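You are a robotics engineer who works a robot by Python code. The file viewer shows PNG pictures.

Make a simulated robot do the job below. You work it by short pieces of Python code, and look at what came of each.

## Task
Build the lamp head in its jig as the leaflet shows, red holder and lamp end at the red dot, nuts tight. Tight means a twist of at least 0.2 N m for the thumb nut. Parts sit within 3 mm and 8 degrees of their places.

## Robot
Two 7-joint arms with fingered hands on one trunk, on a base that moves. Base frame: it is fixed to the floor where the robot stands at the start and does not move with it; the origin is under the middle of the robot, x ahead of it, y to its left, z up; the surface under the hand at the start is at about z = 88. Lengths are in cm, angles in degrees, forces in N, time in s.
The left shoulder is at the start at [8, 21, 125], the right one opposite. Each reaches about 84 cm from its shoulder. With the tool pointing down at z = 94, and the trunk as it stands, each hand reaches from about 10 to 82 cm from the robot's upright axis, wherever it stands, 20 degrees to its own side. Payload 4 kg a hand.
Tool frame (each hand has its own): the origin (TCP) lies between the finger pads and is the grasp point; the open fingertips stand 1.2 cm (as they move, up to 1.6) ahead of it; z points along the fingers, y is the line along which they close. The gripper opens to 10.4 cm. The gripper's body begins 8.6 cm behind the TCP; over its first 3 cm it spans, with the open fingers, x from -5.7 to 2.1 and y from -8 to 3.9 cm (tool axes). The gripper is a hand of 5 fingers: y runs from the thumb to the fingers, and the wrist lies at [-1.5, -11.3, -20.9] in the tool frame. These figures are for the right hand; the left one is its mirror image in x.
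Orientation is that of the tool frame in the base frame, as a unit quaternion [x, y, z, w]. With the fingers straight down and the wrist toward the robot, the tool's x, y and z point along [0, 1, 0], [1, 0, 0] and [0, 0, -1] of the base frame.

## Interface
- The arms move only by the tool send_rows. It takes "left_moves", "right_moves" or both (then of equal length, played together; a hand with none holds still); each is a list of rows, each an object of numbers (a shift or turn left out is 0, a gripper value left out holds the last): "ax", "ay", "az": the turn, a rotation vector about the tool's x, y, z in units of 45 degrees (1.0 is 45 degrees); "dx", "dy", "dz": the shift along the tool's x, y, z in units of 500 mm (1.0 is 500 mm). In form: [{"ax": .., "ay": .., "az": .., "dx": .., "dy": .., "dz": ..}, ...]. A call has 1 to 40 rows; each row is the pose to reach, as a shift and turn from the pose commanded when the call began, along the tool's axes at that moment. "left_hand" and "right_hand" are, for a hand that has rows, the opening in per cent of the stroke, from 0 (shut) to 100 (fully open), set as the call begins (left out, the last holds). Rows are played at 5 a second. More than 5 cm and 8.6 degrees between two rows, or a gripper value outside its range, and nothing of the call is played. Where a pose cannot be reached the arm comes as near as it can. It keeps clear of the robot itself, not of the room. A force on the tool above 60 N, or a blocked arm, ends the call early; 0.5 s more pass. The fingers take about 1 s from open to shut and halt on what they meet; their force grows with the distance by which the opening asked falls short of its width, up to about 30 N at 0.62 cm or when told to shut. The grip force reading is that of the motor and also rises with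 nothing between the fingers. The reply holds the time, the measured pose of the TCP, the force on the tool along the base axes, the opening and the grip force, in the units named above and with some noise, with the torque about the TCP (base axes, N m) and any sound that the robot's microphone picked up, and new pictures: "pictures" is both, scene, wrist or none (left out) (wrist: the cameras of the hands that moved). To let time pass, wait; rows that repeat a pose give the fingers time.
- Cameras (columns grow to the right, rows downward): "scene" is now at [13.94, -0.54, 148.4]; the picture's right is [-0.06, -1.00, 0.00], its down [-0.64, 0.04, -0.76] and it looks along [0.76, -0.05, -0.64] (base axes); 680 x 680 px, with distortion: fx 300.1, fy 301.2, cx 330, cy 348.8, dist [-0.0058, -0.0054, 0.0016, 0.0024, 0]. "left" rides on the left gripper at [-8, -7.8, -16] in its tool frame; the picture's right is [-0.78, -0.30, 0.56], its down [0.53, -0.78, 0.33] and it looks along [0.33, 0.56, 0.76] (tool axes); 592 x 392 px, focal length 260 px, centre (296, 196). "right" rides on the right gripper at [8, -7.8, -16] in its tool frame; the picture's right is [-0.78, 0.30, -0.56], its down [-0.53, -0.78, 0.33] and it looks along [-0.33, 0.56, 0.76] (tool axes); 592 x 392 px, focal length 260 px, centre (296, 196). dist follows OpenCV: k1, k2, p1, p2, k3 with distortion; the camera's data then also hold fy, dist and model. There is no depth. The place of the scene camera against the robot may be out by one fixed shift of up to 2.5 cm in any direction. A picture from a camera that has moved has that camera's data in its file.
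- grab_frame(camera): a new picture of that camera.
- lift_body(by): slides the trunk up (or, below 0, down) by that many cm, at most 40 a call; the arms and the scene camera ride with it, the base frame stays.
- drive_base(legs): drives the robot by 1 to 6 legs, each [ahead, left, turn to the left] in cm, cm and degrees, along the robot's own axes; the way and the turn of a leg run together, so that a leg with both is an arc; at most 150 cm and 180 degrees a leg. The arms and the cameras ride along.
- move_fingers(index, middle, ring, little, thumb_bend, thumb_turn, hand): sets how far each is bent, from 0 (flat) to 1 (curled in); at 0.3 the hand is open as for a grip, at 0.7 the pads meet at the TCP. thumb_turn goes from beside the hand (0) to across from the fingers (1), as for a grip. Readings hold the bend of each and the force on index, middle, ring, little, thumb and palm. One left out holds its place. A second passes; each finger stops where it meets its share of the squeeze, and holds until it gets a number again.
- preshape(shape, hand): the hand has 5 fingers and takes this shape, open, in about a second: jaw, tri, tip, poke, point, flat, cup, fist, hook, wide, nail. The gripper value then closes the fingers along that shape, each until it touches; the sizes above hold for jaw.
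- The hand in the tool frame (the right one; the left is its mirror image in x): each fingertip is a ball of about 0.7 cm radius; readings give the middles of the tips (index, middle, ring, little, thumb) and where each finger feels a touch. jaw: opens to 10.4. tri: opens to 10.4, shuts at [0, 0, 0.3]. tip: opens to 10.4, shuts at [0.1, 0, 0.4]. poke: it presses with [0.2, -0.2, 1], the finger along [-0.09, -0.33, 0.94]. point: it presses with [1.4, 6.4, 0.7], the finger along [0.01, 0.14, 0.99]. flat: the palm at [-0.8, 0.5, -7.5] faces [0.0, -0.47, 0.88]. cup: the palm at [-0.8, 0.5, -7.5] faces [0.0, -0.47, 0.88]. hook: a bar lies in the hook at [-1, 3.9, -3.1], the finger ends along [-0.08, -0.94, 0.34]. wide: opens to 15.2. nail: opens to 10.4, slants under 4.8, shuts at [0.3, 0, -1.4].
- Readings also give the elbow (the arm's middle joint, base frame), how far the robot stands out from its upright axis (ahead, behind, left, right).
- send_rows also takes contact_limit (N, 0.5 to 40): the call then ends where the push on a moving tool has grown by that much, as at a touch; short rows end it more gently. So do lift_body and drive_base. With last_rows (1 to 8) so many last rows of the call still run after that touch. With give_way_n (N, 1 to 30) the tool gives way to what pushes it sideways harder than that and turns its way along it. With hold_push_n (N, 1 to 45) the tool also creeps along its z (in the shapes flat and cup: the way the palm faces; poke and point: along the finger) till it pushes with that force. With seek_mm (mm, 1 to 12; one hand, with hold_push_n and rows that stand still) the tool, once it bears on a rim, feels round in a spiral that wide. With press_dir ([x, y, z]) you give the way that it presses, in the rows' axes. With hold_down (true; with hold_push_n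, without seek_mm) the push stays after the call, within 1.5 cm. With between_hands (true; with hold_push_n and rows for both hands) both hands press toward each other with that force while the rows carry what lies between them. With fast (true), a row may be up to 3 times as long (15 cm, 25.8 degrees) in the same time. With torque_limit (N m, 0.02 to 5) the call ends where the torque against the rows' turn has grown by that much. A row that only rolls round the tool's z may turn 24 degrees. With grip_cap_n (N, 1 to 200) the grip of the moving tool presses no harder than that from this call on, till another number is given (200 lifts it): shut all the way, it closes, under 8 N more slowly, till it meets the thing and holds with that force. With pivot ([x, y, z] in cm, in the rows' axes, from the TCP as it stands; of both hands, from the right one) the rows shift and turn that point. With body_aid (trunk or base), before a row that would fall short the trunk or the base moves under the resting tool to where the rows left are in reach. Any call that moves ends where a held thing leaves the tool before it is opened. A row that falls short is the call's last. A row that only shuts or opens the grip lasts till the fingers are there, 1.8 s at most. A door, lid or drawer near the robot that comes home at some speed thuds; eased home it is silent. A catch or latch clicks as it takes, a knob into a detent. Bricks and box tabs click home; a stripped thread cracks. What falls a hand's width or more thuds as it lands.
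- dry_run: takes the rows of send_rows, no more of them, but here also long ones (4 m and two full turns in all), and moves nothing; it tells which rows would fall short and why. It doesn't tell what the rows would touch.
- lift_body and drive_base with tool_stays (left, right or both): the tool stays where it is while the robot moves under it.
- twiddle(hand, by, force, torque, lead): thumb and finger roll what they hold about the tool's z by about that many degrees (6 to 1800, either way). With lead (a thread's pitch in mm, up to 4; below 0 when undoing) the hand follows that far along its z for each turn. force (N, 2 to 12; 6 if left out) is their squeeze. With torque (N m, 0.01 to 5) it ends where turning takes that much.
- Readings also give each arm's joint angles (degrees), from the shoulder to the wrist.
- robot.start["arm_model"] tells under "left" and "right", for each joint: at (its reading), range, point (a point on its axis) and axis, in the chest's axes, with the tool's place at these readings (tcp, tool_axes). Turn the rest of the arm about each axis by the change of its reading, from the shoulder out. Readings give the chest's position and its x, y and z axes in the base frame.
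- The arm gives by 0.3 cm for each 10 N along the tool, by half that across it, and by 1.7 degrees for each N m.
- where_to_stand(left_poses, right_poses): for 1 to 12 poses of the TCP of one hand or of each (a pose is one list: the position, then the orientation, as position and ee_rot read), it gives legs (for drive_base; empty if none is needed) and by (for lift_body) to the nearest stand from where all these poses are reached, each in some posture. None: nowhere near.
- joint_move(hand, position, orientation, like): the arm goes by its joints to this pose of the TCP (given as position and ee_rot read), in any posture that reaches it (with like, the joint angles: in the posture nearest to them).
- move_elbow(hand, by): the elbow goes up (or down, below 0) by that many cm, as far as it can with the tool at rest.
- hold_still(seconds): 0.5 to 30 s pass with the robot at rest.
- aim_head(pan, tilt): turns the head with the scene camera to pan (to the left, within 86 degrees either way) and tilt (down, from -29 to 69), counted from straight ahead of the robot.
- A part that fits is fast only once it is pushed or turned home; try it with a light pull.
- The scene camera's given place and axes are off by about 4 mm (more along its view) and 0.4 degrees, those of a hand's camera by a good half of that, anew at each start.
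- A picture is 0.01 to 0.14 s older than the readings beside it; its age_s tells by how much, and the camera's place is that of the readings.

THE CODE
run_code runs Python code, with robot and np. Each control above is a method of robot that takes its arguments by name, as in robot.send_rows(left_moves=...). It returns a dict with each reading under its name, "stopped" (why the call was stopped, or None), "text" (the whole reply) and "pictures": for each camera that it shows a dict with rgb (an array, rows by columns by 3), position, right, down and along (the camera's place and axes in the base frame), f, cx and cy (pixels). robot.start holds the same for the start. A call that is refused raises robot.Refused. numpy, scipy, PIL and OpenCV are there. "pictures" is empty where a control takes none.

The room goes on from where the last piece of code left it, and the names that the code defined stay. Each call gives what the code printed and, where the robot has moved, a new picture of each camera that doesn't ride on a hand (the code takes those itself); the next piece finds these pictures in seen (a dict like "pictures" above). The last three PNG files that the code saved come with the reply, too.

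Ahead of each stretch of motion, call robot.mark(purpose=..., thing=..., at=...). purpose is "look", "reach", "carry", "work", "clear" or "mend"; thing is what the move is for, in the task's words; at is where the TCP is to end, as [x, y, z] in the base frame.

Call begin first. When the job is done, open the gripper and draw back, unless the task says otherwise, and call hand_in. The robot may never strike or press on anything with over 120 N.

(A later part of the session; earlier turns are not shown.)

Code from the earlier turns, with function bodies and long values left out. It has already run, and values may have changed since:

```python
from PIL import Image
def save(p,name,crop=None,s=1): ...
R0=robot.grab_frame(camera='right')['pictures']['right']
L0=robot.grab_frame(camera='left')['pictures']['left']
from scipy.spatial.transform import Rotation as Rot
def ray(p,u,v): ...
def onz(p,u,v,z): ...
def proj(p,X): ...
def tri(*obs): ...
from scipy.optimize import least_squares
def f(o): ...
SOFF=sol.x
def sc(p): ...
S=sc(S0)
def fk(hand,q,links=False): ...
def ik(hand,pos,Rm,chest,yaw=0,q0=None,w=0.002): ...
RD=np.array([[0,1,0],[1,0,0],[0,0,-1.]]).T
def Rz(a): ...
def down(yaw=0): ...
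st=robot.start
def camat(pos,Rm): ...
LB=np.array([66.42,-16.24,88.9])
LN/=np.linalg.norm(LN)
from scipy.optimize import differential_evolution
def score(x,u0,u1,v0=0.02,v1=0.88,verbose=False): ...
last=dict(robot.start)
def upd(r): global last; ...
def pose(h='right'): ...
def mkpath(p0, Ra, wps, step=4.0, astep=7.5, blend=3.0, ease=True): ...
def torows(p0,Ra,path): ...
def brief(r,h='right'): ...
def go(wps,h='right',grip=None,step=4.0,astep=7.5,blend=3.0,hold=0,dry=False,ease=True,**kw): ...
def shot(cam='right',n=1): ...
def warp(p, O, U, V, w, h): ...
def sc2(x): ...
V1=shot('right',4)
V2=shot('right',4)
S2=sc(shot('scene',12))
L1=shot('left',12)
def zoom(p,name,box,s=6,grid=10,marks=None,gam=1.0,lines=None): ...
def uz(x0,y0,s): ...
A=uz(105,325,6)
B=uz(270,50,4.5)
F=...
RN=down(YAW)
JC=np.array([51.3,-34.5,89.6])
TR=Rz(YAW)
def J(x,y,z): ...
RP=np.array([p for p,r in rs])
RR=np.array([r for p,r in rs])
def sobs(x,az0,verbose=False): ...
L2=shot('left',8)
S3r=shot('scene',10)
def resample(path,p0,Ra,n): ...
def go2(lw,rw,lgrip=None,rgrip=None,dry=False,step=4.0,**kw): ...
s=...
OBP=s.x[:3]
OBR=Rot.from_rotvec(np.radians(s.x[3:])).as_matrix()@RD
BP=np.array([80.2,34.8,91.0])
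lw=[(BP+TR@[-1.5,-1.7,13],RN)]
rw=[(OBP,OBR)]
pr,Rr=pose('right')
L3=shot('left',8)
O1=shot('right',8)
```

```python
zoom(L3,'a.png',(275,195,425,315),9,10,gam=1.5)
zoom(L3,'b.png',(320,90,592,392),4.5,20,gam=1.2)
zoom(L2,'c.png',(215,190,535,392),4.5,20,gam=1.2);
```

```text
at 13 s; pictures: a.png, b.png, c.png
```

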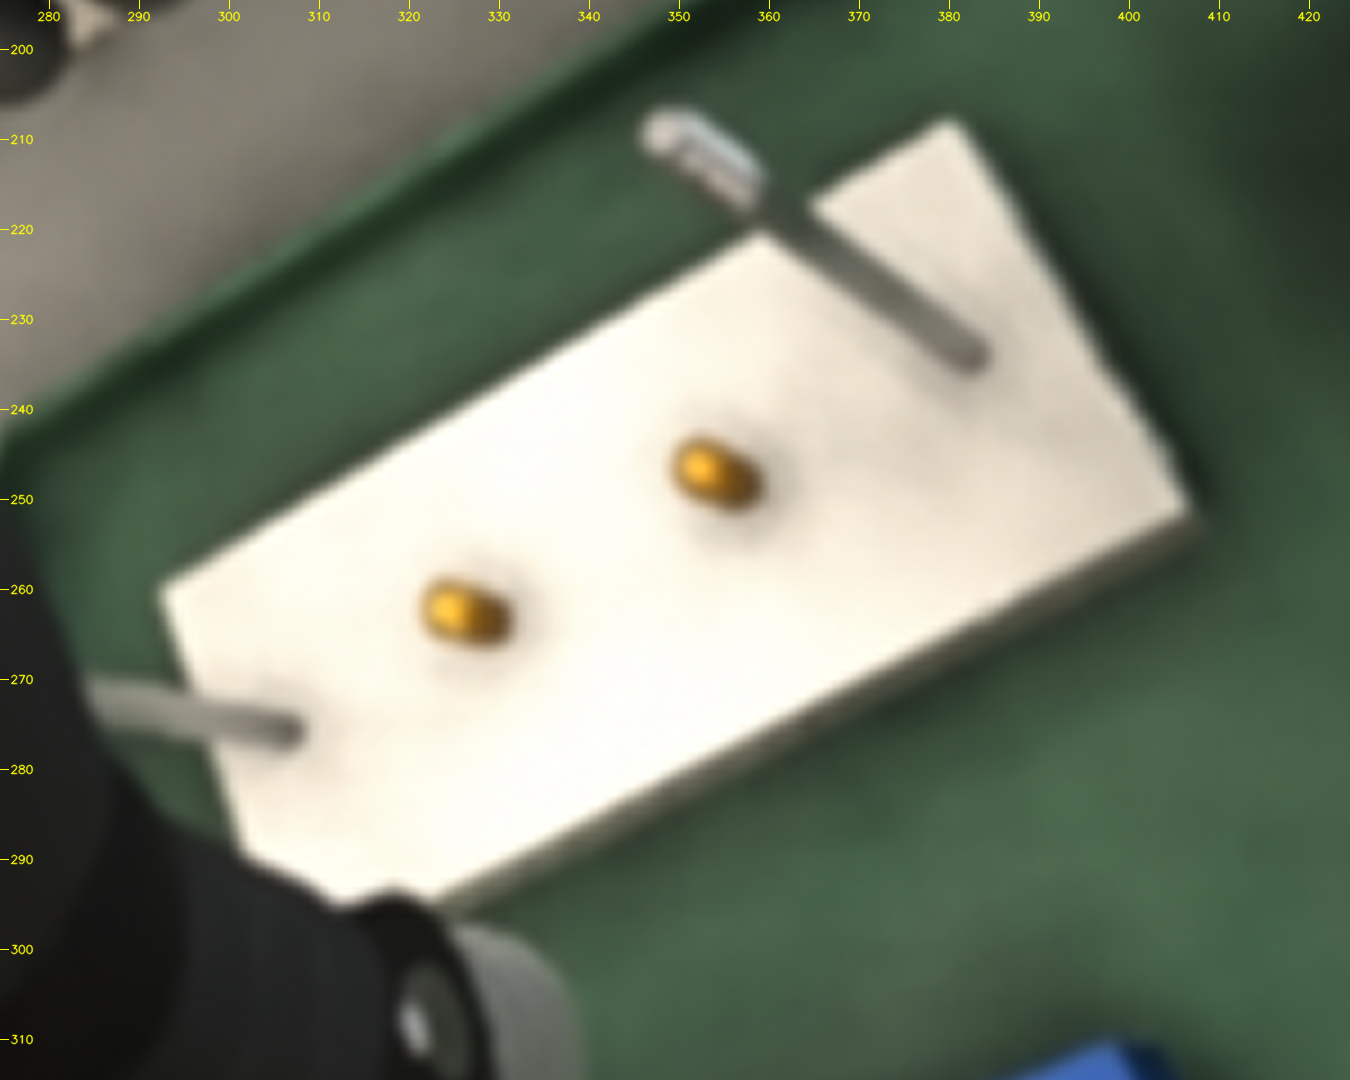

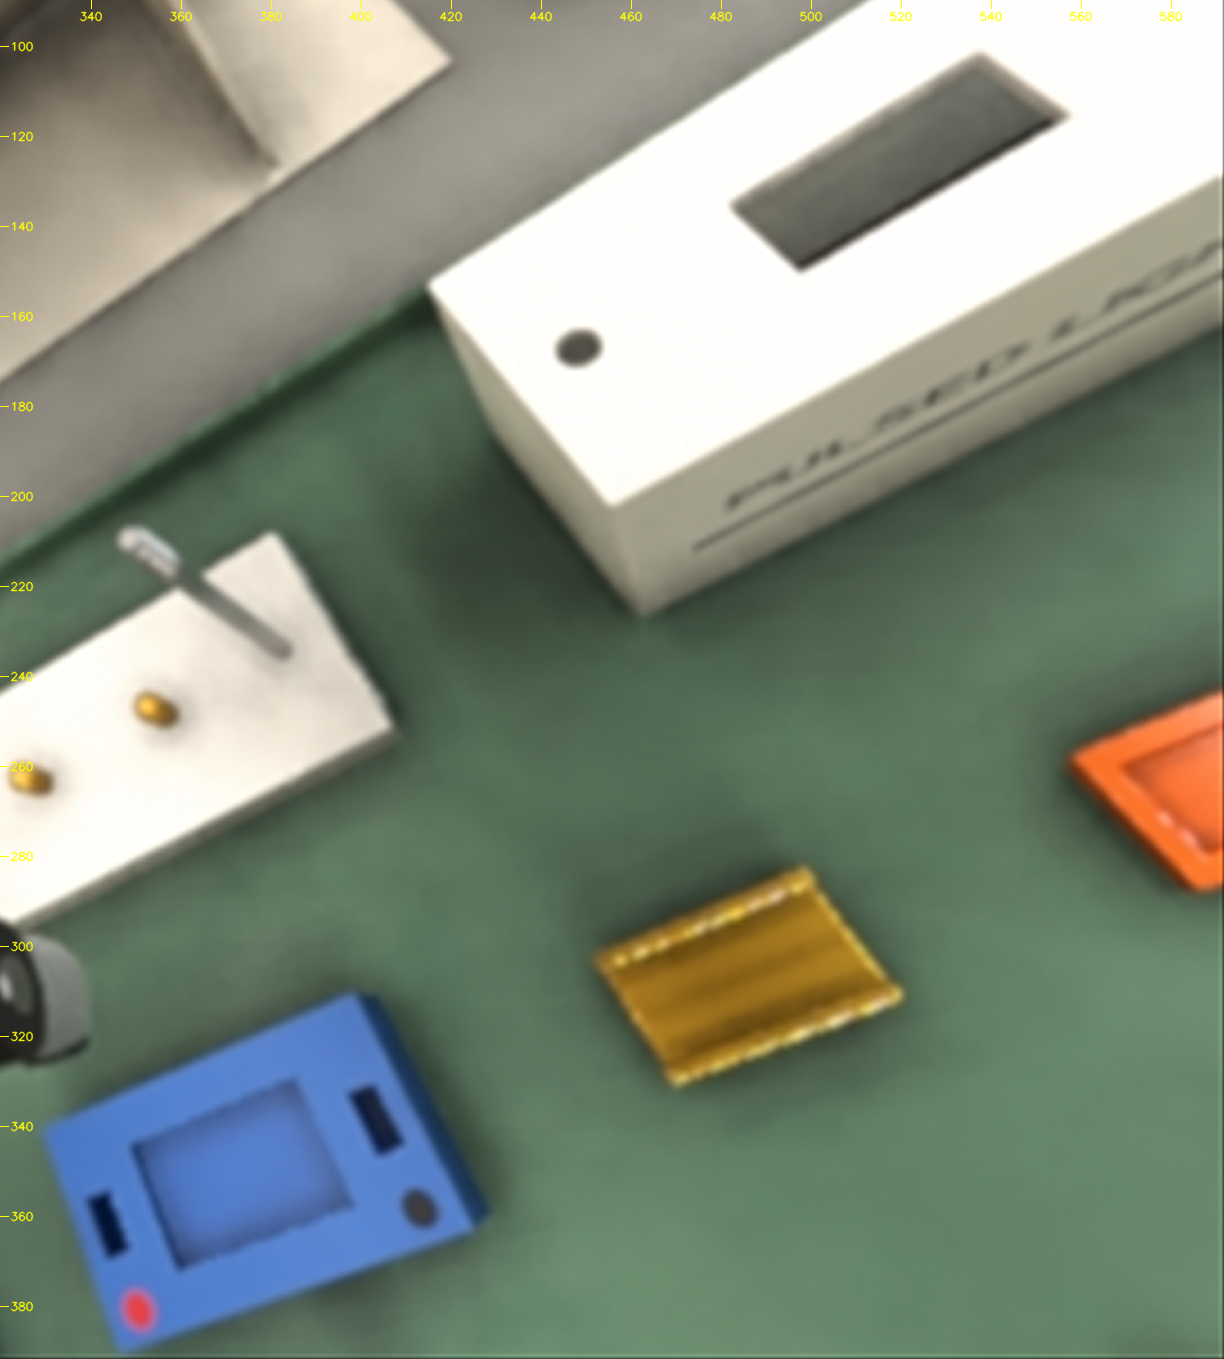

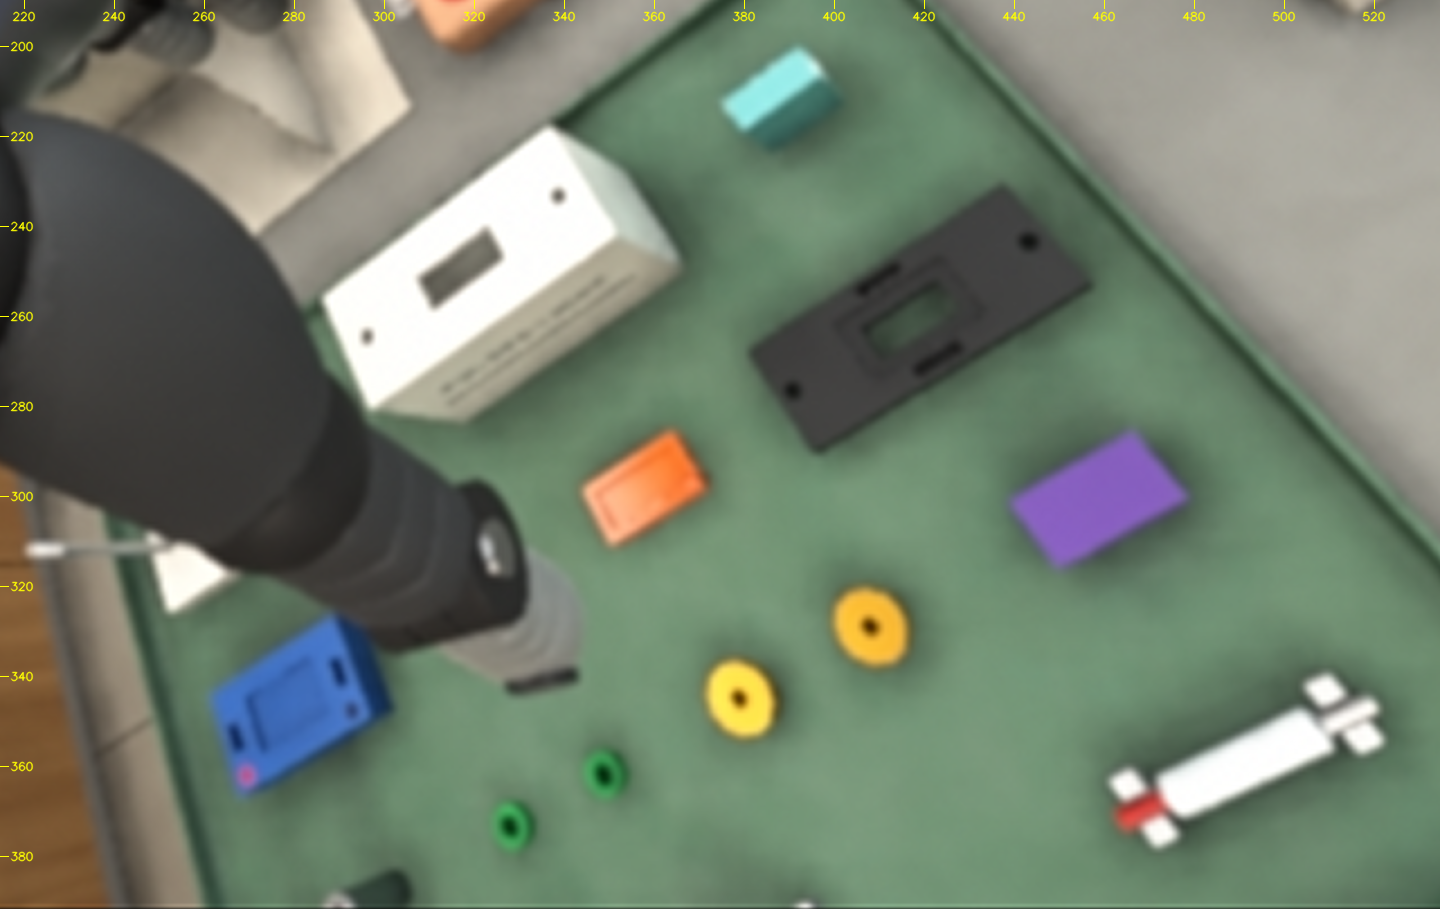

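```python
for i in range(3):
    p=robot.grab_frame(camera='left')['pictures']['left'];print(p['position'].tolist(),p['along'].tolist())
def raw(p):
    q=dict(p);q['position']=p['position']-SOFF;return q
VIEWS={'S2':(raw(S2),'scene'),'S3':(S3r,'scene'),'L1':(L1,'left'),'L2':(L2,'left'),'L3':(L3,'left'),'R0':(R0,'right'),'O1':(O1,'right'),'V1':(V1,'right'),'V2':(V2,'right')}
OBS={}
def add(view,T,d):
    for k,v in d.items():OBS.setdefault(k,{})[view]=T(*v)
for k,(a,b) in F.items():
    add('S2',A,{k:a});add('L1',B,{k:b})
add('L3',uz(275,195,9),{'post2 tip':(664,132),'post2 foot':(968,355),'pin1':(450,609),'pin2':(701,466),'base FR':(1190,510),'base BR':(953,115),'base BL':(157,591),'post1 foot':(285,731)})
add('S2',A,{'base BL':(421,190),'post1 foot':(418,229),'post1 tip':(352,72),'hous BL':(772,97),'stand c':(963,97)})
add('L1',B,{'hous BL':(292,313),'stand c':(389,206),'hs1':(404,281),'hs2':(492,225),'hs3':(506,249),'hs4':(417,306),'pl FL':(804,478),'pl BL':(743,391),'pl BR':(1088,205)})
add('L3',uz(320,90,4.5),{'hous h1':(579,348),'hous BL':(428,286),'hous FL':(611,506),'hous FLb':(643,618),'blk dot':(138,1309),'blk dot2':(420,1208),'blk s1':(108,1224),'blk s2':(376,1119),'stand c':(453,61),'hs1':(729,205),'hs2':(980,50),'hs3':(1071,115),'hs4':(800,272)})
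add('L2',uz(215,190,4.5),{'hous h1':(367,336),'hous h2':(558,195),'hous BL':(322,298),'hous FL':(370,410),'hous FR':(617,235),'hous BR':(550,125),'hous FLb':(462,422),'blk dot':(246,775),'blk dot2':(351,710),'blk s1':(236,737),'blk s2':(338,670),'stand c':(412,104),'hs1':(416,280),'hs2':(487,226),'hs3':(503,256),'hs4':(432,310),
 'pl h1':(792,390),'pl h2':(1029,241),'pl FL':(816,452),'pl BL':(748,351),'pl BR':(1003,182),'nut1':(739,698),'nut2':(870,626),'seal1':(510,826),'seal2':(604,774),'cap':(1098,498),'frame':(645,486),'cry':(772,90),'post1 tip':(32,550),'base FL':(169,614),'lampL':(1118,820),'lampR':(1376,706)})
CAL={'left':np.zeros(6),'right':np.zeros(6),'scene':np.r_[0,0,0,SOFF]}
def cor(p,kind,c=None,extra=None):
    c=CAL[kind] if c is None else c
    A_=np.stack([p['right'],p['down'],p['along']],1);u,_,vt=np.linalg.svd(A_);A_=u@vt
    q=dict(p)
    if extra is not None:c=c+extra
    A2=A_@Rot.from_rotvec(np.radians(c[:3])).as_matrix()
    q['position']=np.array(p['position'])+(c[3:] if kind=='scene' else A_@c[3:])
    q['right'],q['down'],q['along']=A2.T
    return q
def bundle(verbose=True):
    global PT,VC
    names=[k for k in OBS if len(OBS[k])>1];vs=[v for v in VIEWS if any(v in OBS[k] for k in names)]
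    X0=np.array([tri(*[(cor(*VIEWS[v]),*uv) for v,uv in OBS[k].items()])[0] for k in names])
    idx={v:[i for i,k in enumerate(names) if v in OBS[k]] for v in vs};UV={v:np.array([OBS[names[i]][v] for i in idx[v]]) for v in vs}
    kinds=['left','right','scene'];nv=len(vs)
    def f(x):
        c={k:x[6*i:6*i+6] for i,k in enumerate(kinds)};ex=x[18:18+6*nv].reshape(nv,6);X=x[18+6*nv:].reshape(-1,3);res=[]
        for j,v in enumerate(vs):
            p,kind=VIEWS[v];res.append(((proj(cor(p,kind,c[kind],ex[j]),X[idx[v]])-UV[v])/0.3).ravel())
        for k in kinds[:2]:res.append(c[k]/[.2,.2,.2,.2,.2,.2])
        res.append(c['scene']/[.4,.4,.4,2,2,2])
        for j,v in enumerate(vs):res.append(ex[j]/([.03]*3+[.02]*3 if VIEWS[v][1]!='scene' else [.05]*3+[.3]*3))
        return np.concatenate(res)
    s=least_squares(f,np.r_[CAL['left'],CAL['right'],CAL['scene'],np.zeros(6*nv),X0.ravel()],loss='soft_l1')
    x=s.x;cov=np.linalg.inv(s.jac.T@s.jac);sd=np.sqrt(np.diag(cov))
    for i,k in enumerate(kinds):
        CAL[k]=x[6*i:6*i+6];print(k,CAL[k],sd[6*i:6*i+6])
    ex=x[18:18+6*nv].reshape(nv,6);X=x[18+6*nv:].reshape(-1,3);PT=dict(zip(names,X));VC={}
    for j,v in enumerate(vs):
        p,kind=VIEWS[v];VC[v]=cor(p,kind,None,ex[j]);e=np.linalg.norm(proj(VC[v],X[idx[v]])-UV[v],axis=1)
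        if verbose:print(v,len(e),'rms',np.sqrt((e**2).mean()).round(2),[(names[idx[v][i]],round(float(e[i]),1)) for i in np.where(e>0.8)[0]],ex[j])
bundle()
def tf(p):return (np.array(p)-JC)@TR
for k in PT:print(k,PT[k],tf(PT[k]))
```

```text
[69.76, 26.11, 120.14] [0.586, 0.2692, -0.7643]
[69.76, 26.11, 120.14] [0.586, 0.2692, -0.7643]
[69.76, 26.11, 120.14] [0.586, 0.2692, -0.7643]
left [-0.02  0.23  0.29  0.15  0.15 -0.16] [0.07 0.09 0.12 0.25 0.24 0.27]
right [-0. -0. -0.  0.  0.  0.] [0.2 0.2 0.2 0.2 0.2 0.2]
scene [ 0.08  0.03 -0.09 -0.18 -0.65  1.79] [0.21 0.15 0.16 0.41 0.41 0.48]
S2 42 rms 0.24 [] [ 0.    0.   -0.   -0.   -0.01  0.03]
L1 46 rms 0.32 [('hs2', 1.0)] [ 0.01  0.01 -0.02  0.01 -0.01 -0.01]
L2 32 rms 0.27 [] [-0.03 -0.    0.01 -0.    0.01 -0.  ]
L3 21 rms 0.18 [] [ 0.01 -0.    0.   -0.    0.    0.01]
post2 tip [80.12 29.41 99.94] [21.63 66.68 10.34]
post2 foot [79.96 29.38 90.5 ] [21.48 66.64  0.9 ]
pin1 [80.91 36.89 91.28] [21.6  74.21  1.68]
pin2 [80.46 32.88 91.4 ] [21.59 70.17  1.8 ]
base FL [78.36 41.88 90.4 ] [18.51 78.89  0.8 ]
base FR [76.96 28.33 90.38] [18.61 65.27  0.78]
base BR [82.85 27.73 90.14] [24.53 65.31  0.54]
hous h1 [79.02 20.93 97.21] [21.47 58.14  7.61]
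hous h2 [77.93 10.04 97.1 ] [21.58 47.19  7.5 ]
hous FL [76.31 22.51 97.21] [18.6  59.41  7.61]
hous FR [74.8   9.07 97.26] [18.58 45.88  7.66]
hous BR [80.62  8.44 97.09] [24.44 45.9   7.49]
hous FLb [76.29 22.46 88.91] [18.59 59.36 -0.69]
blk dot [69.44 40.49 90.95] [ 9.8  76.53  1.35]
blk dot2 [68.69 33.69 91.06] [ 9.81 69.68  1.46]
blk s1 [71.11 40.23 91.06] [11.49 76.45  1.46]
blk s2 [70.37 33.51 91.03] [11.49 69.69  1.43]
pl h1 [67.71  8.63 90.  ] [11.58 44.67  0.4 ]
pl h2 [66.54 -2.28 89.92] [11.61 33.69  0.32]
sp1 [62.71 41.71 93.43] [ 2.98 77.    3.83]
sp2 [62.22 36.76 93.42] [ 3.04 72.03  3.82]
seal1 [61.47 29.87 89.58] [ 3.04 65.1  -0.02]
seal2 [60.94 24.92 89.54] [ 3.06 60.12 -0.06]
nut1 [60.18 17.99 90.04] [ 3.07 53.15  0.44]
nut2 [59.53 12.03 90.04] [ 3.08 47.16  0.44]
cry [76.68  0.62 93.39] [21.37 37.69  3.79]
cap [58.48  2.54 91.07] [ 3.07 37.61  1.47]
frame [68.57 16.49 89.5 ] [11.57 52.58 -0.1 ]
refl [69.39 25.88 90.09] [11.35 62.    0.49]
cl1 [53.71 30.48 92.2 ] [-4.74 64.85  2.6 ]
cl2 [52.9  23.13 92.18] [-4.74 57.46  2.58]
hk [54.38 37.42 91.78] [-4.83 71.82  2.18]
hr [55.11 42.52 91.56] [-4.66 76.98  1.96]
lampL [51.17  9.26 90.  ] [-4.93 43.48  0.4 ]
lampR [50.08  0.71 90.19] [-5.08 34.86  0.59]
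rack BR [53.81 20.12 90.15] [-3.5  54.57  0.55]
rack FR [50.77 20.39 90.32] [-6.55 54.5   0.72]
base BL [84.19 41.31 90.37] [24.38 78.96  0.77]
post1 foot [81.23 40.36 90.38] [21.53 77.69  0.78]
post1 tip [ 81.    40.09 100.25] [21.33 77.4  10.65]
hous BL [81.99 21.95 97.19] [24.31 59.48  7.59]
stand c [92.18 15.39 88.59] [35.16 54.08 -1.01]
hs1 [79.56 17.45 97.13] [22.39 54.74  7.53]
hs2 [79.08 13.31 97.26] [22.37 50.57  7.66]
hs3 [77.29 13.56 97.36] [20.56 50.62  7.76]
hs4 [77.83 17.63 97.12] [20.65 54.73  7.52]
pl FL [65.45  9.59 89.48] [ 9.22 45.38 -0.12]
pl BL [70.15  9.13 89.62] [13.94 45.44  0.02]
pl BR [68.79 -3.33 89.8 ] [13.97 32.9   0.2 ]
at 13 s; pictures: none, as the robot has not moved
```

```python
def T(x,y,z): return np.r_[(JC+TR@np.array([x,y,0.]))[:2],z]
def tf(p):
    p=np.array(p,float);q=(p-JC)@TR;q[...,2]=p[...,2];return q
def mark(pu,th,at): robot.mark(purpose=pu,thing=th,at=[round(float(v),2) for v in at])
def rect(x,y,z,lx,ly,yaw=0):
    c=np.array([[-1,-1],[1,-1],[1,1],[-1,1],[-1,-1]])*[lx/2,ly/2]
    c=c@Rz(yaw)[:2,:2].T
    return np.array([T(x+a,y+b,z) for a,b in c])
def circ(x,y,z,r,n=24): return np.array([T(x+r*np.cos(a),y+r*np.sin(a),z) for a in np.linspace(0,2*np.pi,n+1)])
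def look(cam,n=6):
    p=shot(cam,n);q=cor(p,cam);q['raw']=p
    if cam!='scene':q['tool']=pose(cam);q['tips']=np.array(last[cam+'_fingertips'])
    return q
def around(p,X,m=15):
    uv=proj(p,X);return (uv[:,0].min()-m,uv[:,1].min()-m,uv[:,0].max()+m,uv[:,1].max()+m)
def tips(h='left'):
    p,R_=pose(h);return np.array(last[h+'_fingertips'])@R_.T+p
def camtool(p,h='left'):
    t,R_=pose(h);return R_.T@(p['position']-t),R_.T@p['along']
print(camtool(L3))
go([(T(21.53,70.55,99),RN),(T(21.53,70.55,93.5),RN)],'left',step=3)
L4=look('left');print(camtool(L4['raw']),tf(pose('left')[0]))
ln=[rect(21.53,72.15,90.35,5.9,13.6)]+[np.array([T(21.53,72.15+s*5.5,90.35),T(21.53,72.15+s*5.5,100.1)]) for s in(-1,1)]+[circ(21.53,72.15+s*2,91.4,.35) for s in(-1,1)]
zoom(L4,'a.png',(200,110,480,360),4.5,20,marks=tips(),lines=ln,gam=1.2)
O2=look('right');zoom(O2,'b.png',(0,60,150,200),7,10,marks=tips(),lines=ln);
```

```text
(array([ -8.04,  -7.93, -16.13]), array([0.33, 0.56, 0.76]))
t 14.7 stop None p [80.34 33.38 93.46] rv [ 0.24 -0.08 -6.16] F [-1.0, 0.6, -0.2] T [0.02, 0.0, -0.01] w 8.3 gf 0.2 ff [0.1, 0.1, 0.0, 0.0, 0.0, 0.0]
   > left joints allow a turn about the tool's z of: [20.0, -90.0]
(array([ -7.96,  -7.82, -16.07]), array([0.33, 0.56, 0.76])) [21.42 70.66 93.46]
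at 15 s; pictures: scene, a.png, b.png
```

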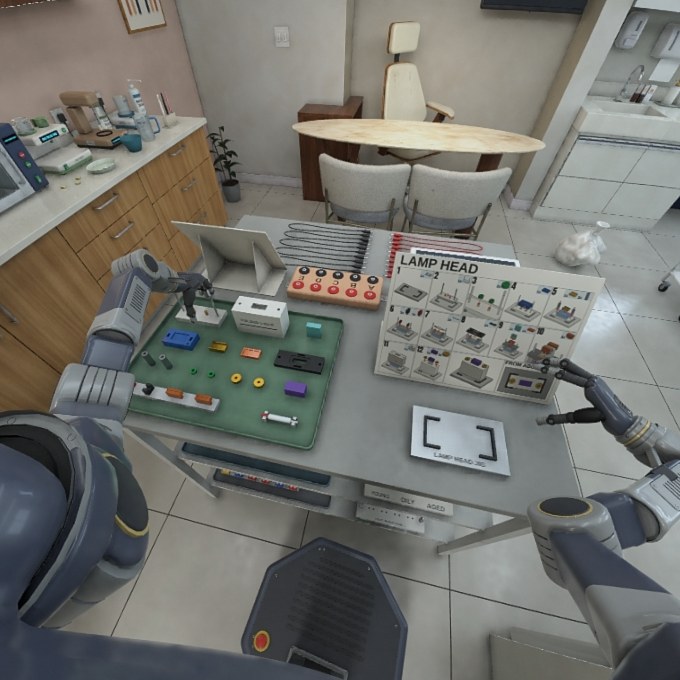

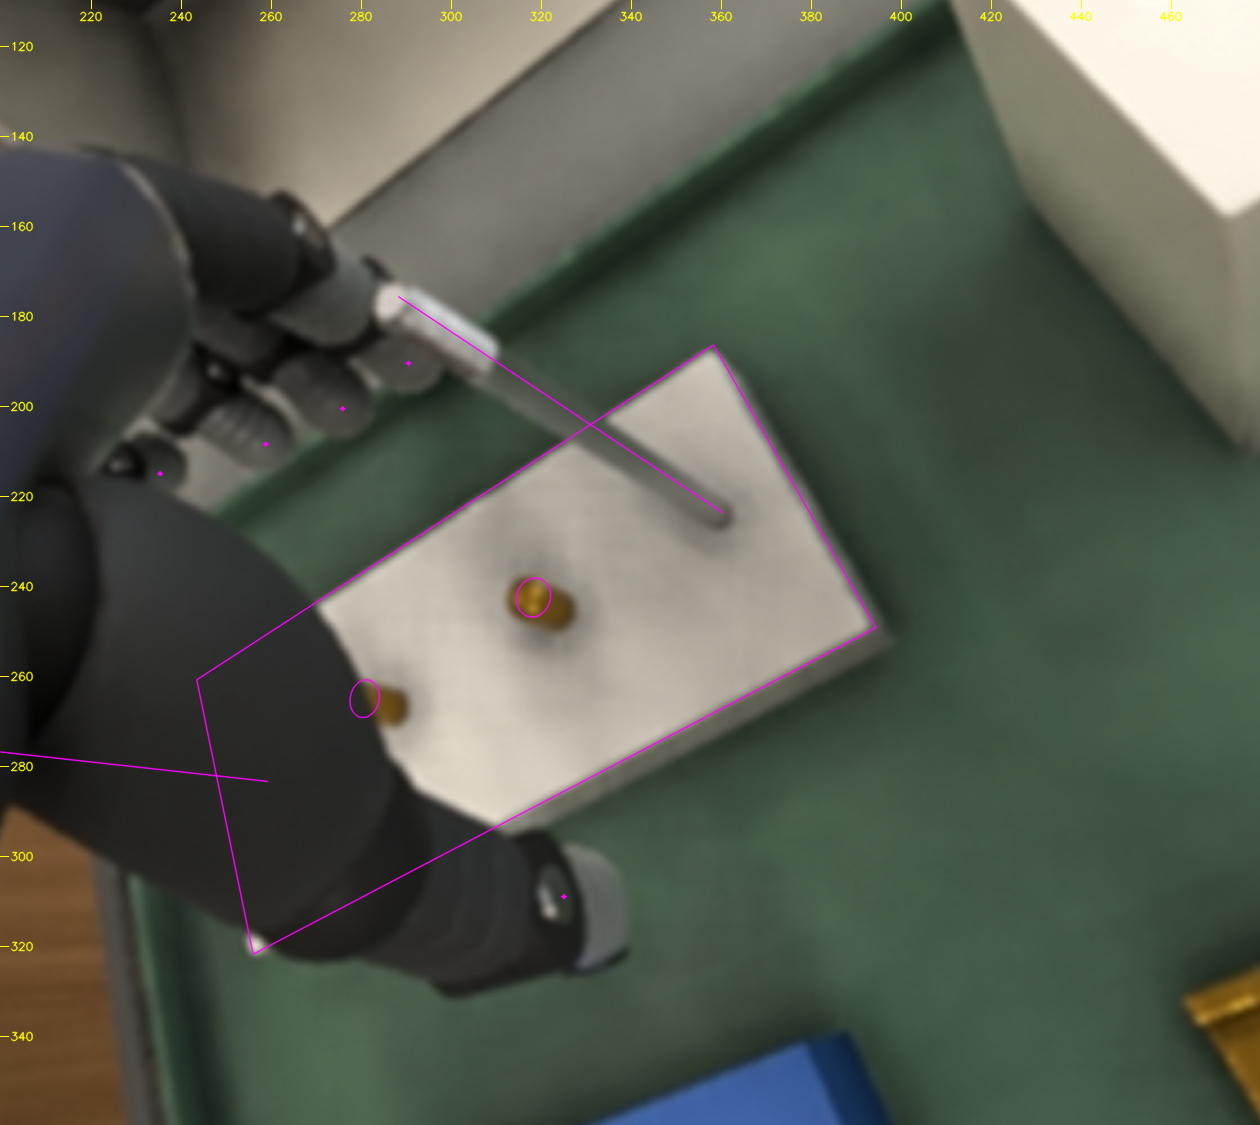

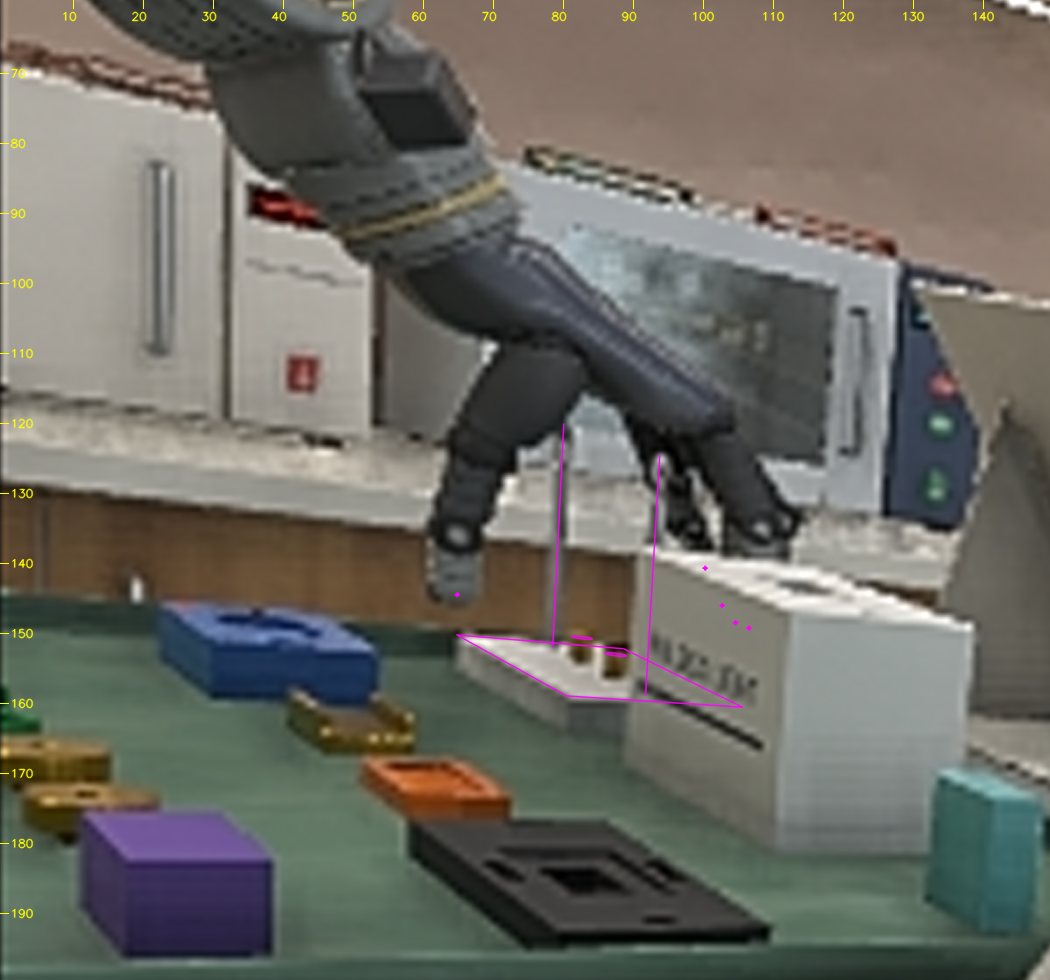

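```python
MP={'left':[],'right':[]}
def camA(p):
    A_=np.stack([p['right'],p['down'],p['along']],1);u,_,vt=np.linalg.svd(A_);return u@vt
def addpair(h,p,pos,quat):
    R_=Rot.from_quat(quat).as_matrix();MP[h].append((R_.T@(p['position']-np.array(pos)),R_.T@camA(p)))
addpair('left',L0,st['left_position'],st['left_ee_rot']);addpair('right',R0,st['right_position'],st['right_ee_rot'])
addpair('left',L2,[65.46,6.53,125.94],[0.777,0.629,0.0,-0.001])
addpair('left',L3,[78.45,33.18,103.94],Rot.from_matrix(Rot.from_rotvec(np.radians([-0.24,0.24,-6.24])).as_matrix()@RD).as_quat())
addpair('left',L4['raw'],last['left_position'],last['left_ee_rot']);addpair('right',O2['raw'],last['right_position'],last['right_ee_rot'])
for p,pos,rv in[(V1,[63.12,-36.24,101.2],[19.45,-31.8,-30.47]),(V2,[60.68,-59.6,101.38],[19.37,-31.73,-30.89]),(O1,[58.21,-49.1,98.75],[40.59,-38.37,29.42])]:
    addpair('right',p,pos,Rot.from_matrix(Rot.from_rotvec(np.radians(rv)).as_matrix()@RD).as_quat())
def mount(h):
    return np.mean([m[0] for m in MP[h]],0),Rot.from_matrix([m[1] for m in MP[h]]).mean().as_matrix()
for h in MP:print(h,np.array([m[0] for m in MP[h]]),mount(h)[0],mount(h)[1].round(4).tolist())
_pc={}
def pose(h='left'):
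    key=(h,last['t'])
    if key not in _pc:
        p=robot.grab_frame(camera=h)['pictures'][h]
        if len(MP[h])<40:addpair(h,p,last[h+'_position'],last[h+'_ee_rot'])
        mp,mR=mount(h);R_=camA(p)@mR.T
        _pc[key]=(p['position']-R_@mp,R_)
    return _pc[key][0].copy(),_pc[key][1].copy()
def brief(r,h='left'):
    p,R_=pose(h)
    e=np.degrees(Rot.from_matrix(R_@RN.T).as_rotvec())@TR
    print('t',r.get('t'),'stop',r.get('stopped'),'| tf',tf(p),'rv',e,'F',r.get(h+'_ft_force'),'T',r.get(h+'_ft_torque'),'w',r.get(h+'_grip_width'),'gf',r.get(h+'_grip_force'),'ff',r.get(h+'_finger forces'))
    known=('t:','left_','right_','trunk travel','robot x','stands out','chest ','head pan','left joints allow','right joints allow')
    for l in r['text'].split('\n'):
        if not l.startswith(known) and l.strip(): print('   >',l)
def go(wps,h='left',grip=None,step=4.0,astep=7.5,blend=3.0,hold=0,dry=False,ease=True,**kw):
    p0,Ra=pose(h)
    path=mkpath(p0,Ra,wps,step,astep,blend,ease);path+= [path[-1]]*hold
    rows=torows(p0,Ra,path);a={h+'_moves':rows}
    if dry:
        print(len(rows),robot.dry_run(**a)['text']);return
    if grip is not None:a[h+'_hand']=float(np.clip(grip/10.4*100,0,100))
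    r=upd(robot.send_rows(**a,**kw));brief(r,h);return r
def grip(w,h='left',n=1,**kw):
    r=upd(robot.send_rows(**{h+'_moves':[dict(dx=0.0)]*n,h+'_hand':float(np.clip(w/10.4*100,0,100))},**kw));brief(r,h);print('   tips',last[h+'_fingertips']);return r
r=go([(T(21.53,70.55,90.35),RN)],step=1.5,contact_limit=5)
if not r['stopped']:
    r=grip(4.9,grip_cap_n=20);print(r['text'])
L5=look('left');zoom(L5,'a.png',(200,110,480,360),4.5,20,marks=tips(),lines=ln,gam=1.2);
```

```text
left [[ -7.93  -7.95 -15.92]
 [ -7.9   -7.84 -16.08]
 [ -8.04  -7.93 -16.13]
 [ -7.96  -7.82 -16.07]] [ -7.96  -7.89 -16.05] [[-0.776, 0.5352, 0.3339], [-0.2962, -0.7764, 0.5563], [0.5569, 0.3328, 0.761]]
right [[  7.96  -7.73 -15.97]
 [  8.09  -7.68 -15.79]
 [  8.06  -7.75 -16.01]
 [  8.19  -7.84 -15.85]
 [  8.09  -7.69 -15.79]] [  8.08  -7.74 -15.88] [[-0.7758, -0.5343, -0.3355], [0.2948, -0.7772, 0.556], [-0.5579, 0.3324, 0.7605]]
t 16.4 stop None | tf [21.68 70.49 90.51] rv [-0.26 -0.13  0.01] F [-0.2, 0.3, 0.3] T [0.02, -0.01, -0.01] w 8.3 gf 0.1 ff [0.0, 0.0, 0.1, 0.0, 0.1, 0.0]
t 17.9 stop None | tf [21.67 70.44 90.54] rv [-0.17 -0.11 -0.09] F [0.9, -0.5, 2.6] T [0.0, 0.01, -0.03] w 4.92 gf 5.3 ff [6.1, 4.6, 0.7, 0.0, 10.5, 0.0]
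   tips [[-0.59, 3.29, 0.34], [1.08, 3.24, 0.48], [2.74, 3.0, 0.03], [4.18, 2.89, -1.2], [0.02, -3.41, 0.28]]
t: 17.9
left_position: [80.48, 33.21, 90.7]
left_ee_rot: [0.745, 0.667, 0.0, 0.003]
left_ft_force: [0.9, -0.5, 2.6]
left_mean force: [0.23, -0.22, 0.7]
left_ft_torque: [0.0, 0.01, -0.03]
left_grip_width: 4.92
left_grip_force: 5.3
left_shape: jaw
left_bend: [0.5, 0.5, 0.53, 0.55, 0.52, 1.0]
left_finger forces: [6.1, 4.6, 0.7, 0.0, 10.5, 0.0]
left_fingertips: [[-0.59, 3.29, 0.34], [1.08, 3.24, 0.48], [2.74, 3.0, 0.03], [4.18, 2.89, -1.2], [0.02, -3.41, 0.28]]
left_touch: [[-0.55, 2.93, 0.59], [1.16, 2.89, 0.64], [2.91, 2.87, 0.65], -, [-0.06, -2.88, 0.59]]
left_joint angles: [52.4, 59.3, -42.2, 31.0, 55.9, -51.2, -34.5]
left_elbow: [40.48, 26.92, 113.35]
right_position: [58.18, -49.14, 98.72]
right_ee_rot: [0.43, 0.775, 0.463, -0.013]
right_ft_force: [0.4, -0.1, -0.6]
right_mean force: [-0.03, -0.02, -0.07]
right_ft_torque: [-0.03, 0.0, 0.0]
right_grip_width: 10.38
right_grip_force: 0.0
right_shape: jaw
right_bend: [0.3, 0.3, 0.3, 0.3, 0.3, 0.97]
right_finger forces: [0.0, 0.0, 0.1, 0.0, 0.0, 0.0]
right_fingertips: [[0.56, 5.74, 0.27], [-1.09, 5.89, 0.48], [-2.81, 5.89, 0.0], [-4.29, 5.73, -1.95], [-0.02, -5.87, 0.18]]
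right_joint angles: [21.7, 42.5, 43.8, 42.6, 56.0, -106.2, -78.7]
right_elbow: [30.25, -41.1, 106.71]
left joints allow a turn about the tool's z of: [20.0, -90.0]
trunk travel left (down, up): [-67.3, 16.7]
robot x, y, heading: [10.23, -9.08, -12.2]
stands out: [66.7, 27.0, 62.6, 55.5]
chest position: [10.45, -9.19, 129.77]
chest axes: [[0.978, -0.2088, -0.0026], [0.2088, 0.978, -0.0001], [0.0026, -0.0005, 1.0]]
head pan, tilt: [18.0, 51.9]
at 18 s; pictures: scene, a.png
```

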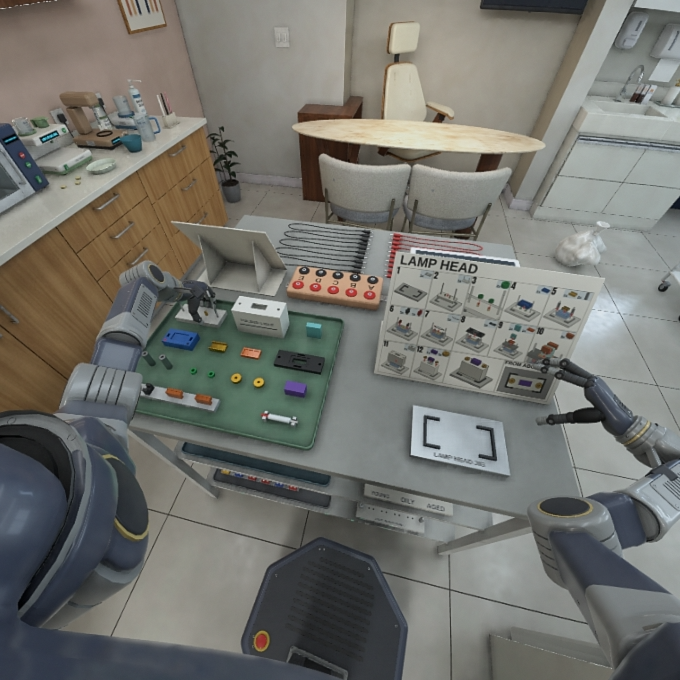

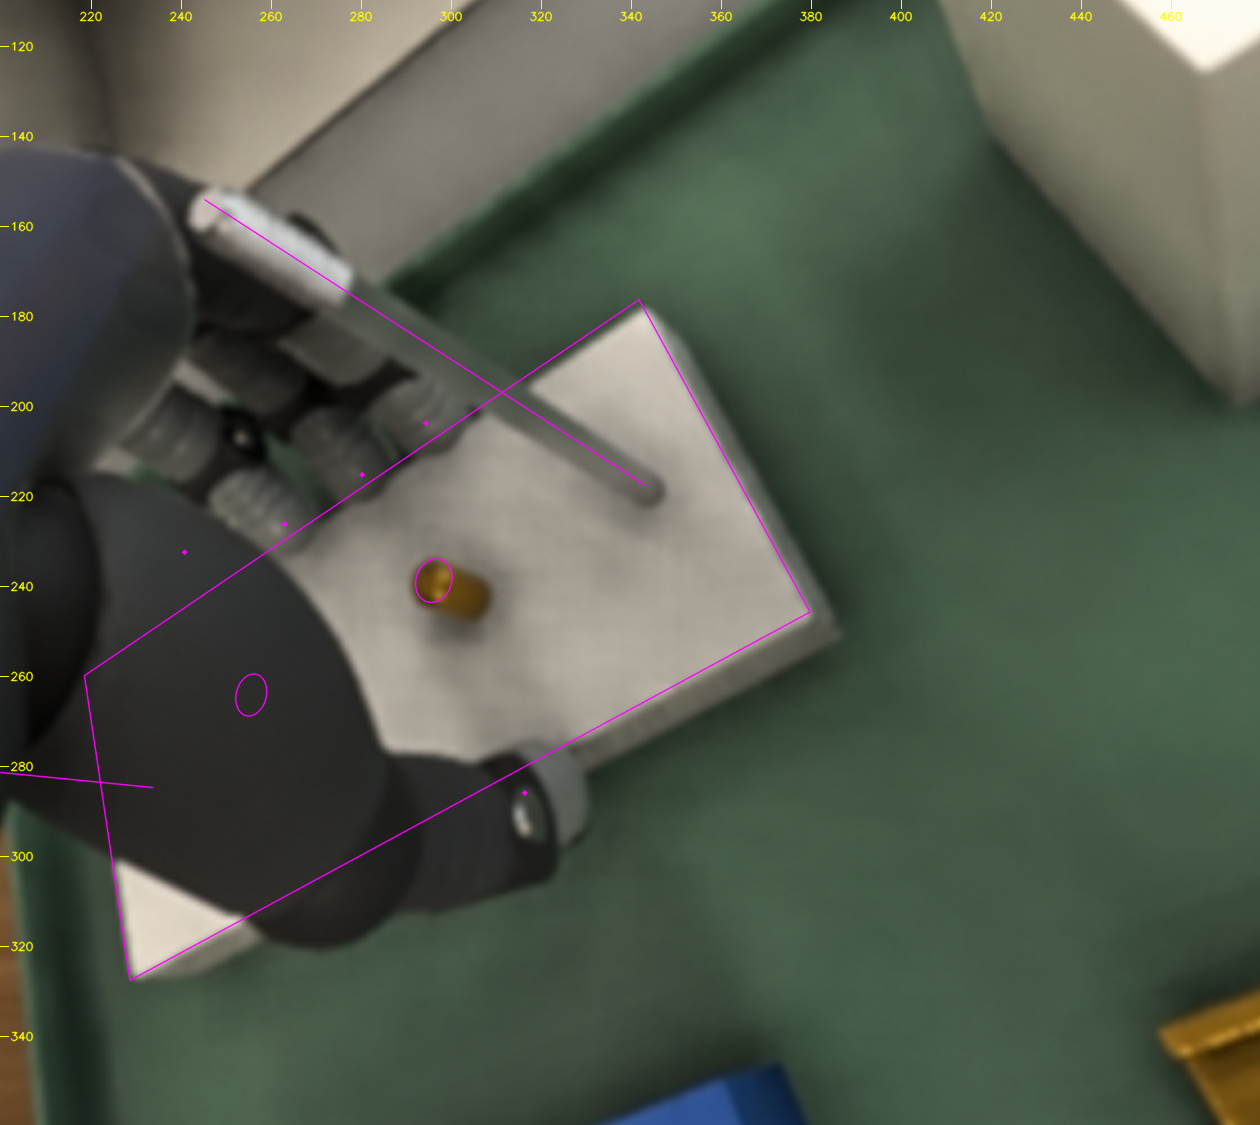

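```python
mark('mend','base plate with posts',T(21.53,70.55,89.8))
r=grip(7.0)
r=go([(T(21.55,70.5,89.75),RN)],step=0.4,contact_limit=3,ease=False);print(last['left_position'],last.get('left_touch'),last['left_fingertips'])
```

```text
t 19.2 stop None | tf [21.56 70.43 90.34] rv [-0.24 -0.06  0.04] F [-0.2, -0.6, -0.9] T [0.01, 0.0, -0.01] w 7.04 gf 0.1 ff [0.1, 0.2, 0.0, 0.1, 0.0, 0.1]
   tips [[-0.58, 4.22, 0.38], [1.17, 4.2, 0.37], [2.75, 4.23, -0.02], [4.25, 4.49, -1.29], [-0.01, -4.2, 0.32]]
t 20.0 stop None | tf [21.54 70.56 89.83] rv [ 0.21  0.08 -0.51] F [0.2, 0.0, 0.6] T [0.01, -0.02, -0.02] w 7.01 gf 0.1 ff [0.0, 0.0, 0.1, 0.0, 0.0, 0.1]
[80.45, 33.51, 89.83] [[-0.55, 2.93, 0.59], [1.16, 2.89, 0.64], [2.91, 2.87, 0.65], None, [-0.06, -2.88, 0.59]] [[-0.58, 4.22, 0.38], [1.17, 4.2, 0.37], [2.75, 4.23, -0.02], [4.24, 4.38, -1.26], [-0.01, -4.2, 0.32]]
at 20 s; pictures: scene
```

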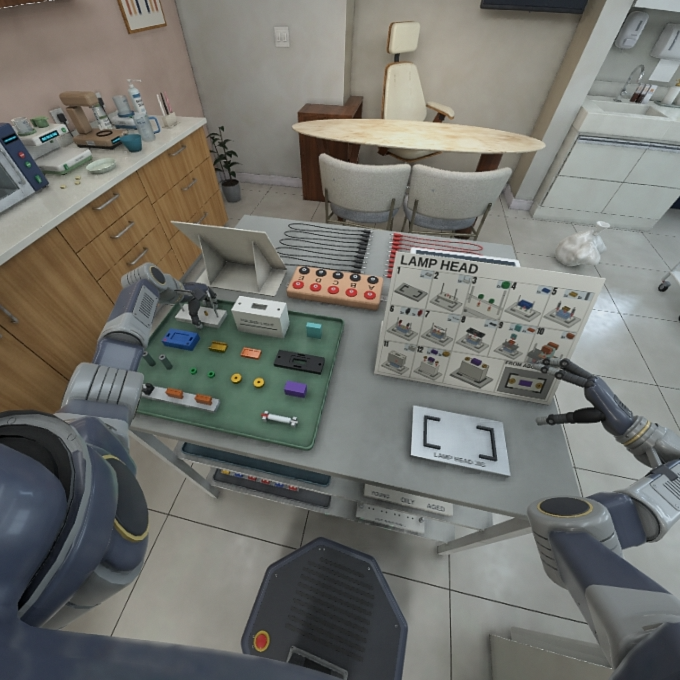

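```python
def upd(r):
    for k in('left_touch','right_touch','left_mean force','right_mean force'): last.pop(k,None)
    for k,v in r.items():
        if k!='pictures': last[k]=v
    return r
def grip(w,h='left',n=1,**kw):
    r=upd(robot.send_rows(**{h+'_moves':[dict(dx=0.0)]*n,h+'_hand':float(np.clip(w/10.4*100,0,100))},**kw));brief(r,h);print('   tips',last[h+'_fingertips'],'\n   touch',last.get(h+'_touch'));return r
L6=look('left')
r=grip(4.9,grip_cap_n=20)
L7=look('left')
a=zoom(L6,None,(220,140,400,340),4,20,lines=ln,gam=1.2);b=zoom(L7,None,(220,140,400,340),4,20,marks=tips(),lines=ln,gam=1.2)
Image.fromarray(np.hstack([a,b])).save('a.png')
```

```text
t 21.1 stop None | tf [21.49 70.61 89.82] rv [ 0.23  0.08 -0.49] F [-0.8, -0.4, -0.5] T [0.02, -0.05, 0.02] w 5.28 gf 19.8 ff [8.4, 3.5, 2.4, 0.0, 14.7, 0.1]
   tips [[-0.66, 3.48, 0.39], [1.04, 3.49, 0.36], [2.79, 3.43, 0.07], [4.33, 3.33, -1.21], [-0.11, -3.21, 0.3]] 
   touch [[-0.63, 3.03, 0.44], [1.08, 2.97, 0.3], [2.84, 2.98, 0.01], None, [-0.11, -2.79, 0.27]]
at 21 s; pictures: scene, a.png
```

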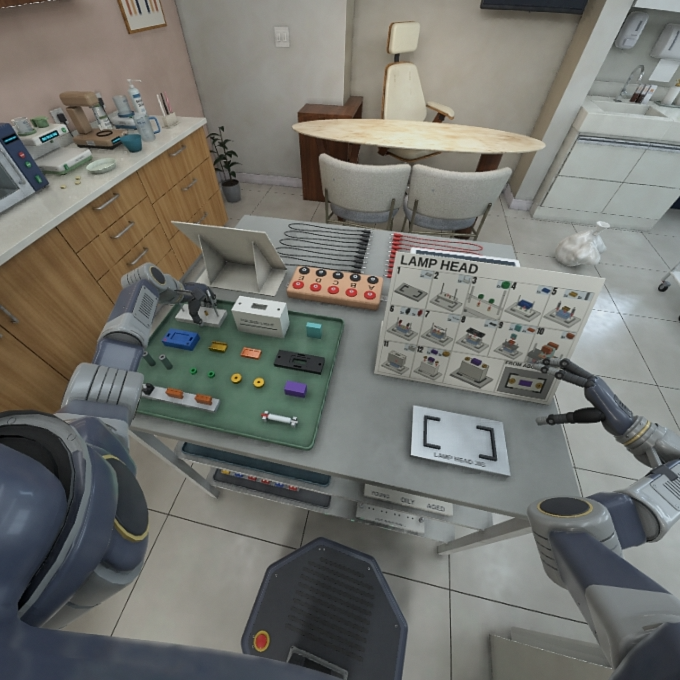

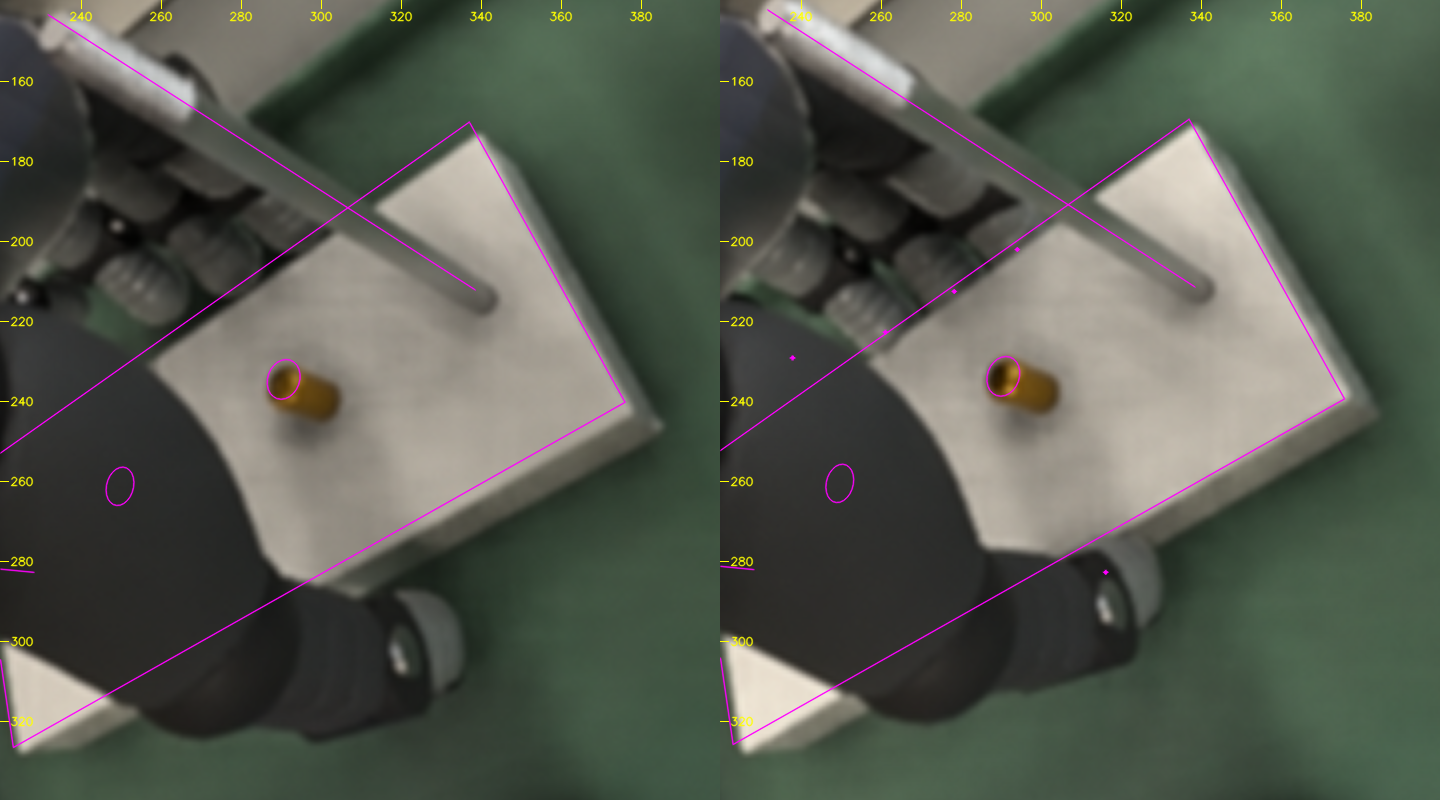

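```python
zoom(O1,'a.png',(0,235,220,392),6,10,gam=0.8)
zoom(R0,'b.png',(175,265,330,392),7,10,gam=0.8)
zoom(S3r,'c.png',(400,395,520,485),9,10,gam=0.8);
```

```text
at 21 s; pictures: a.png, b.png, c.png
```

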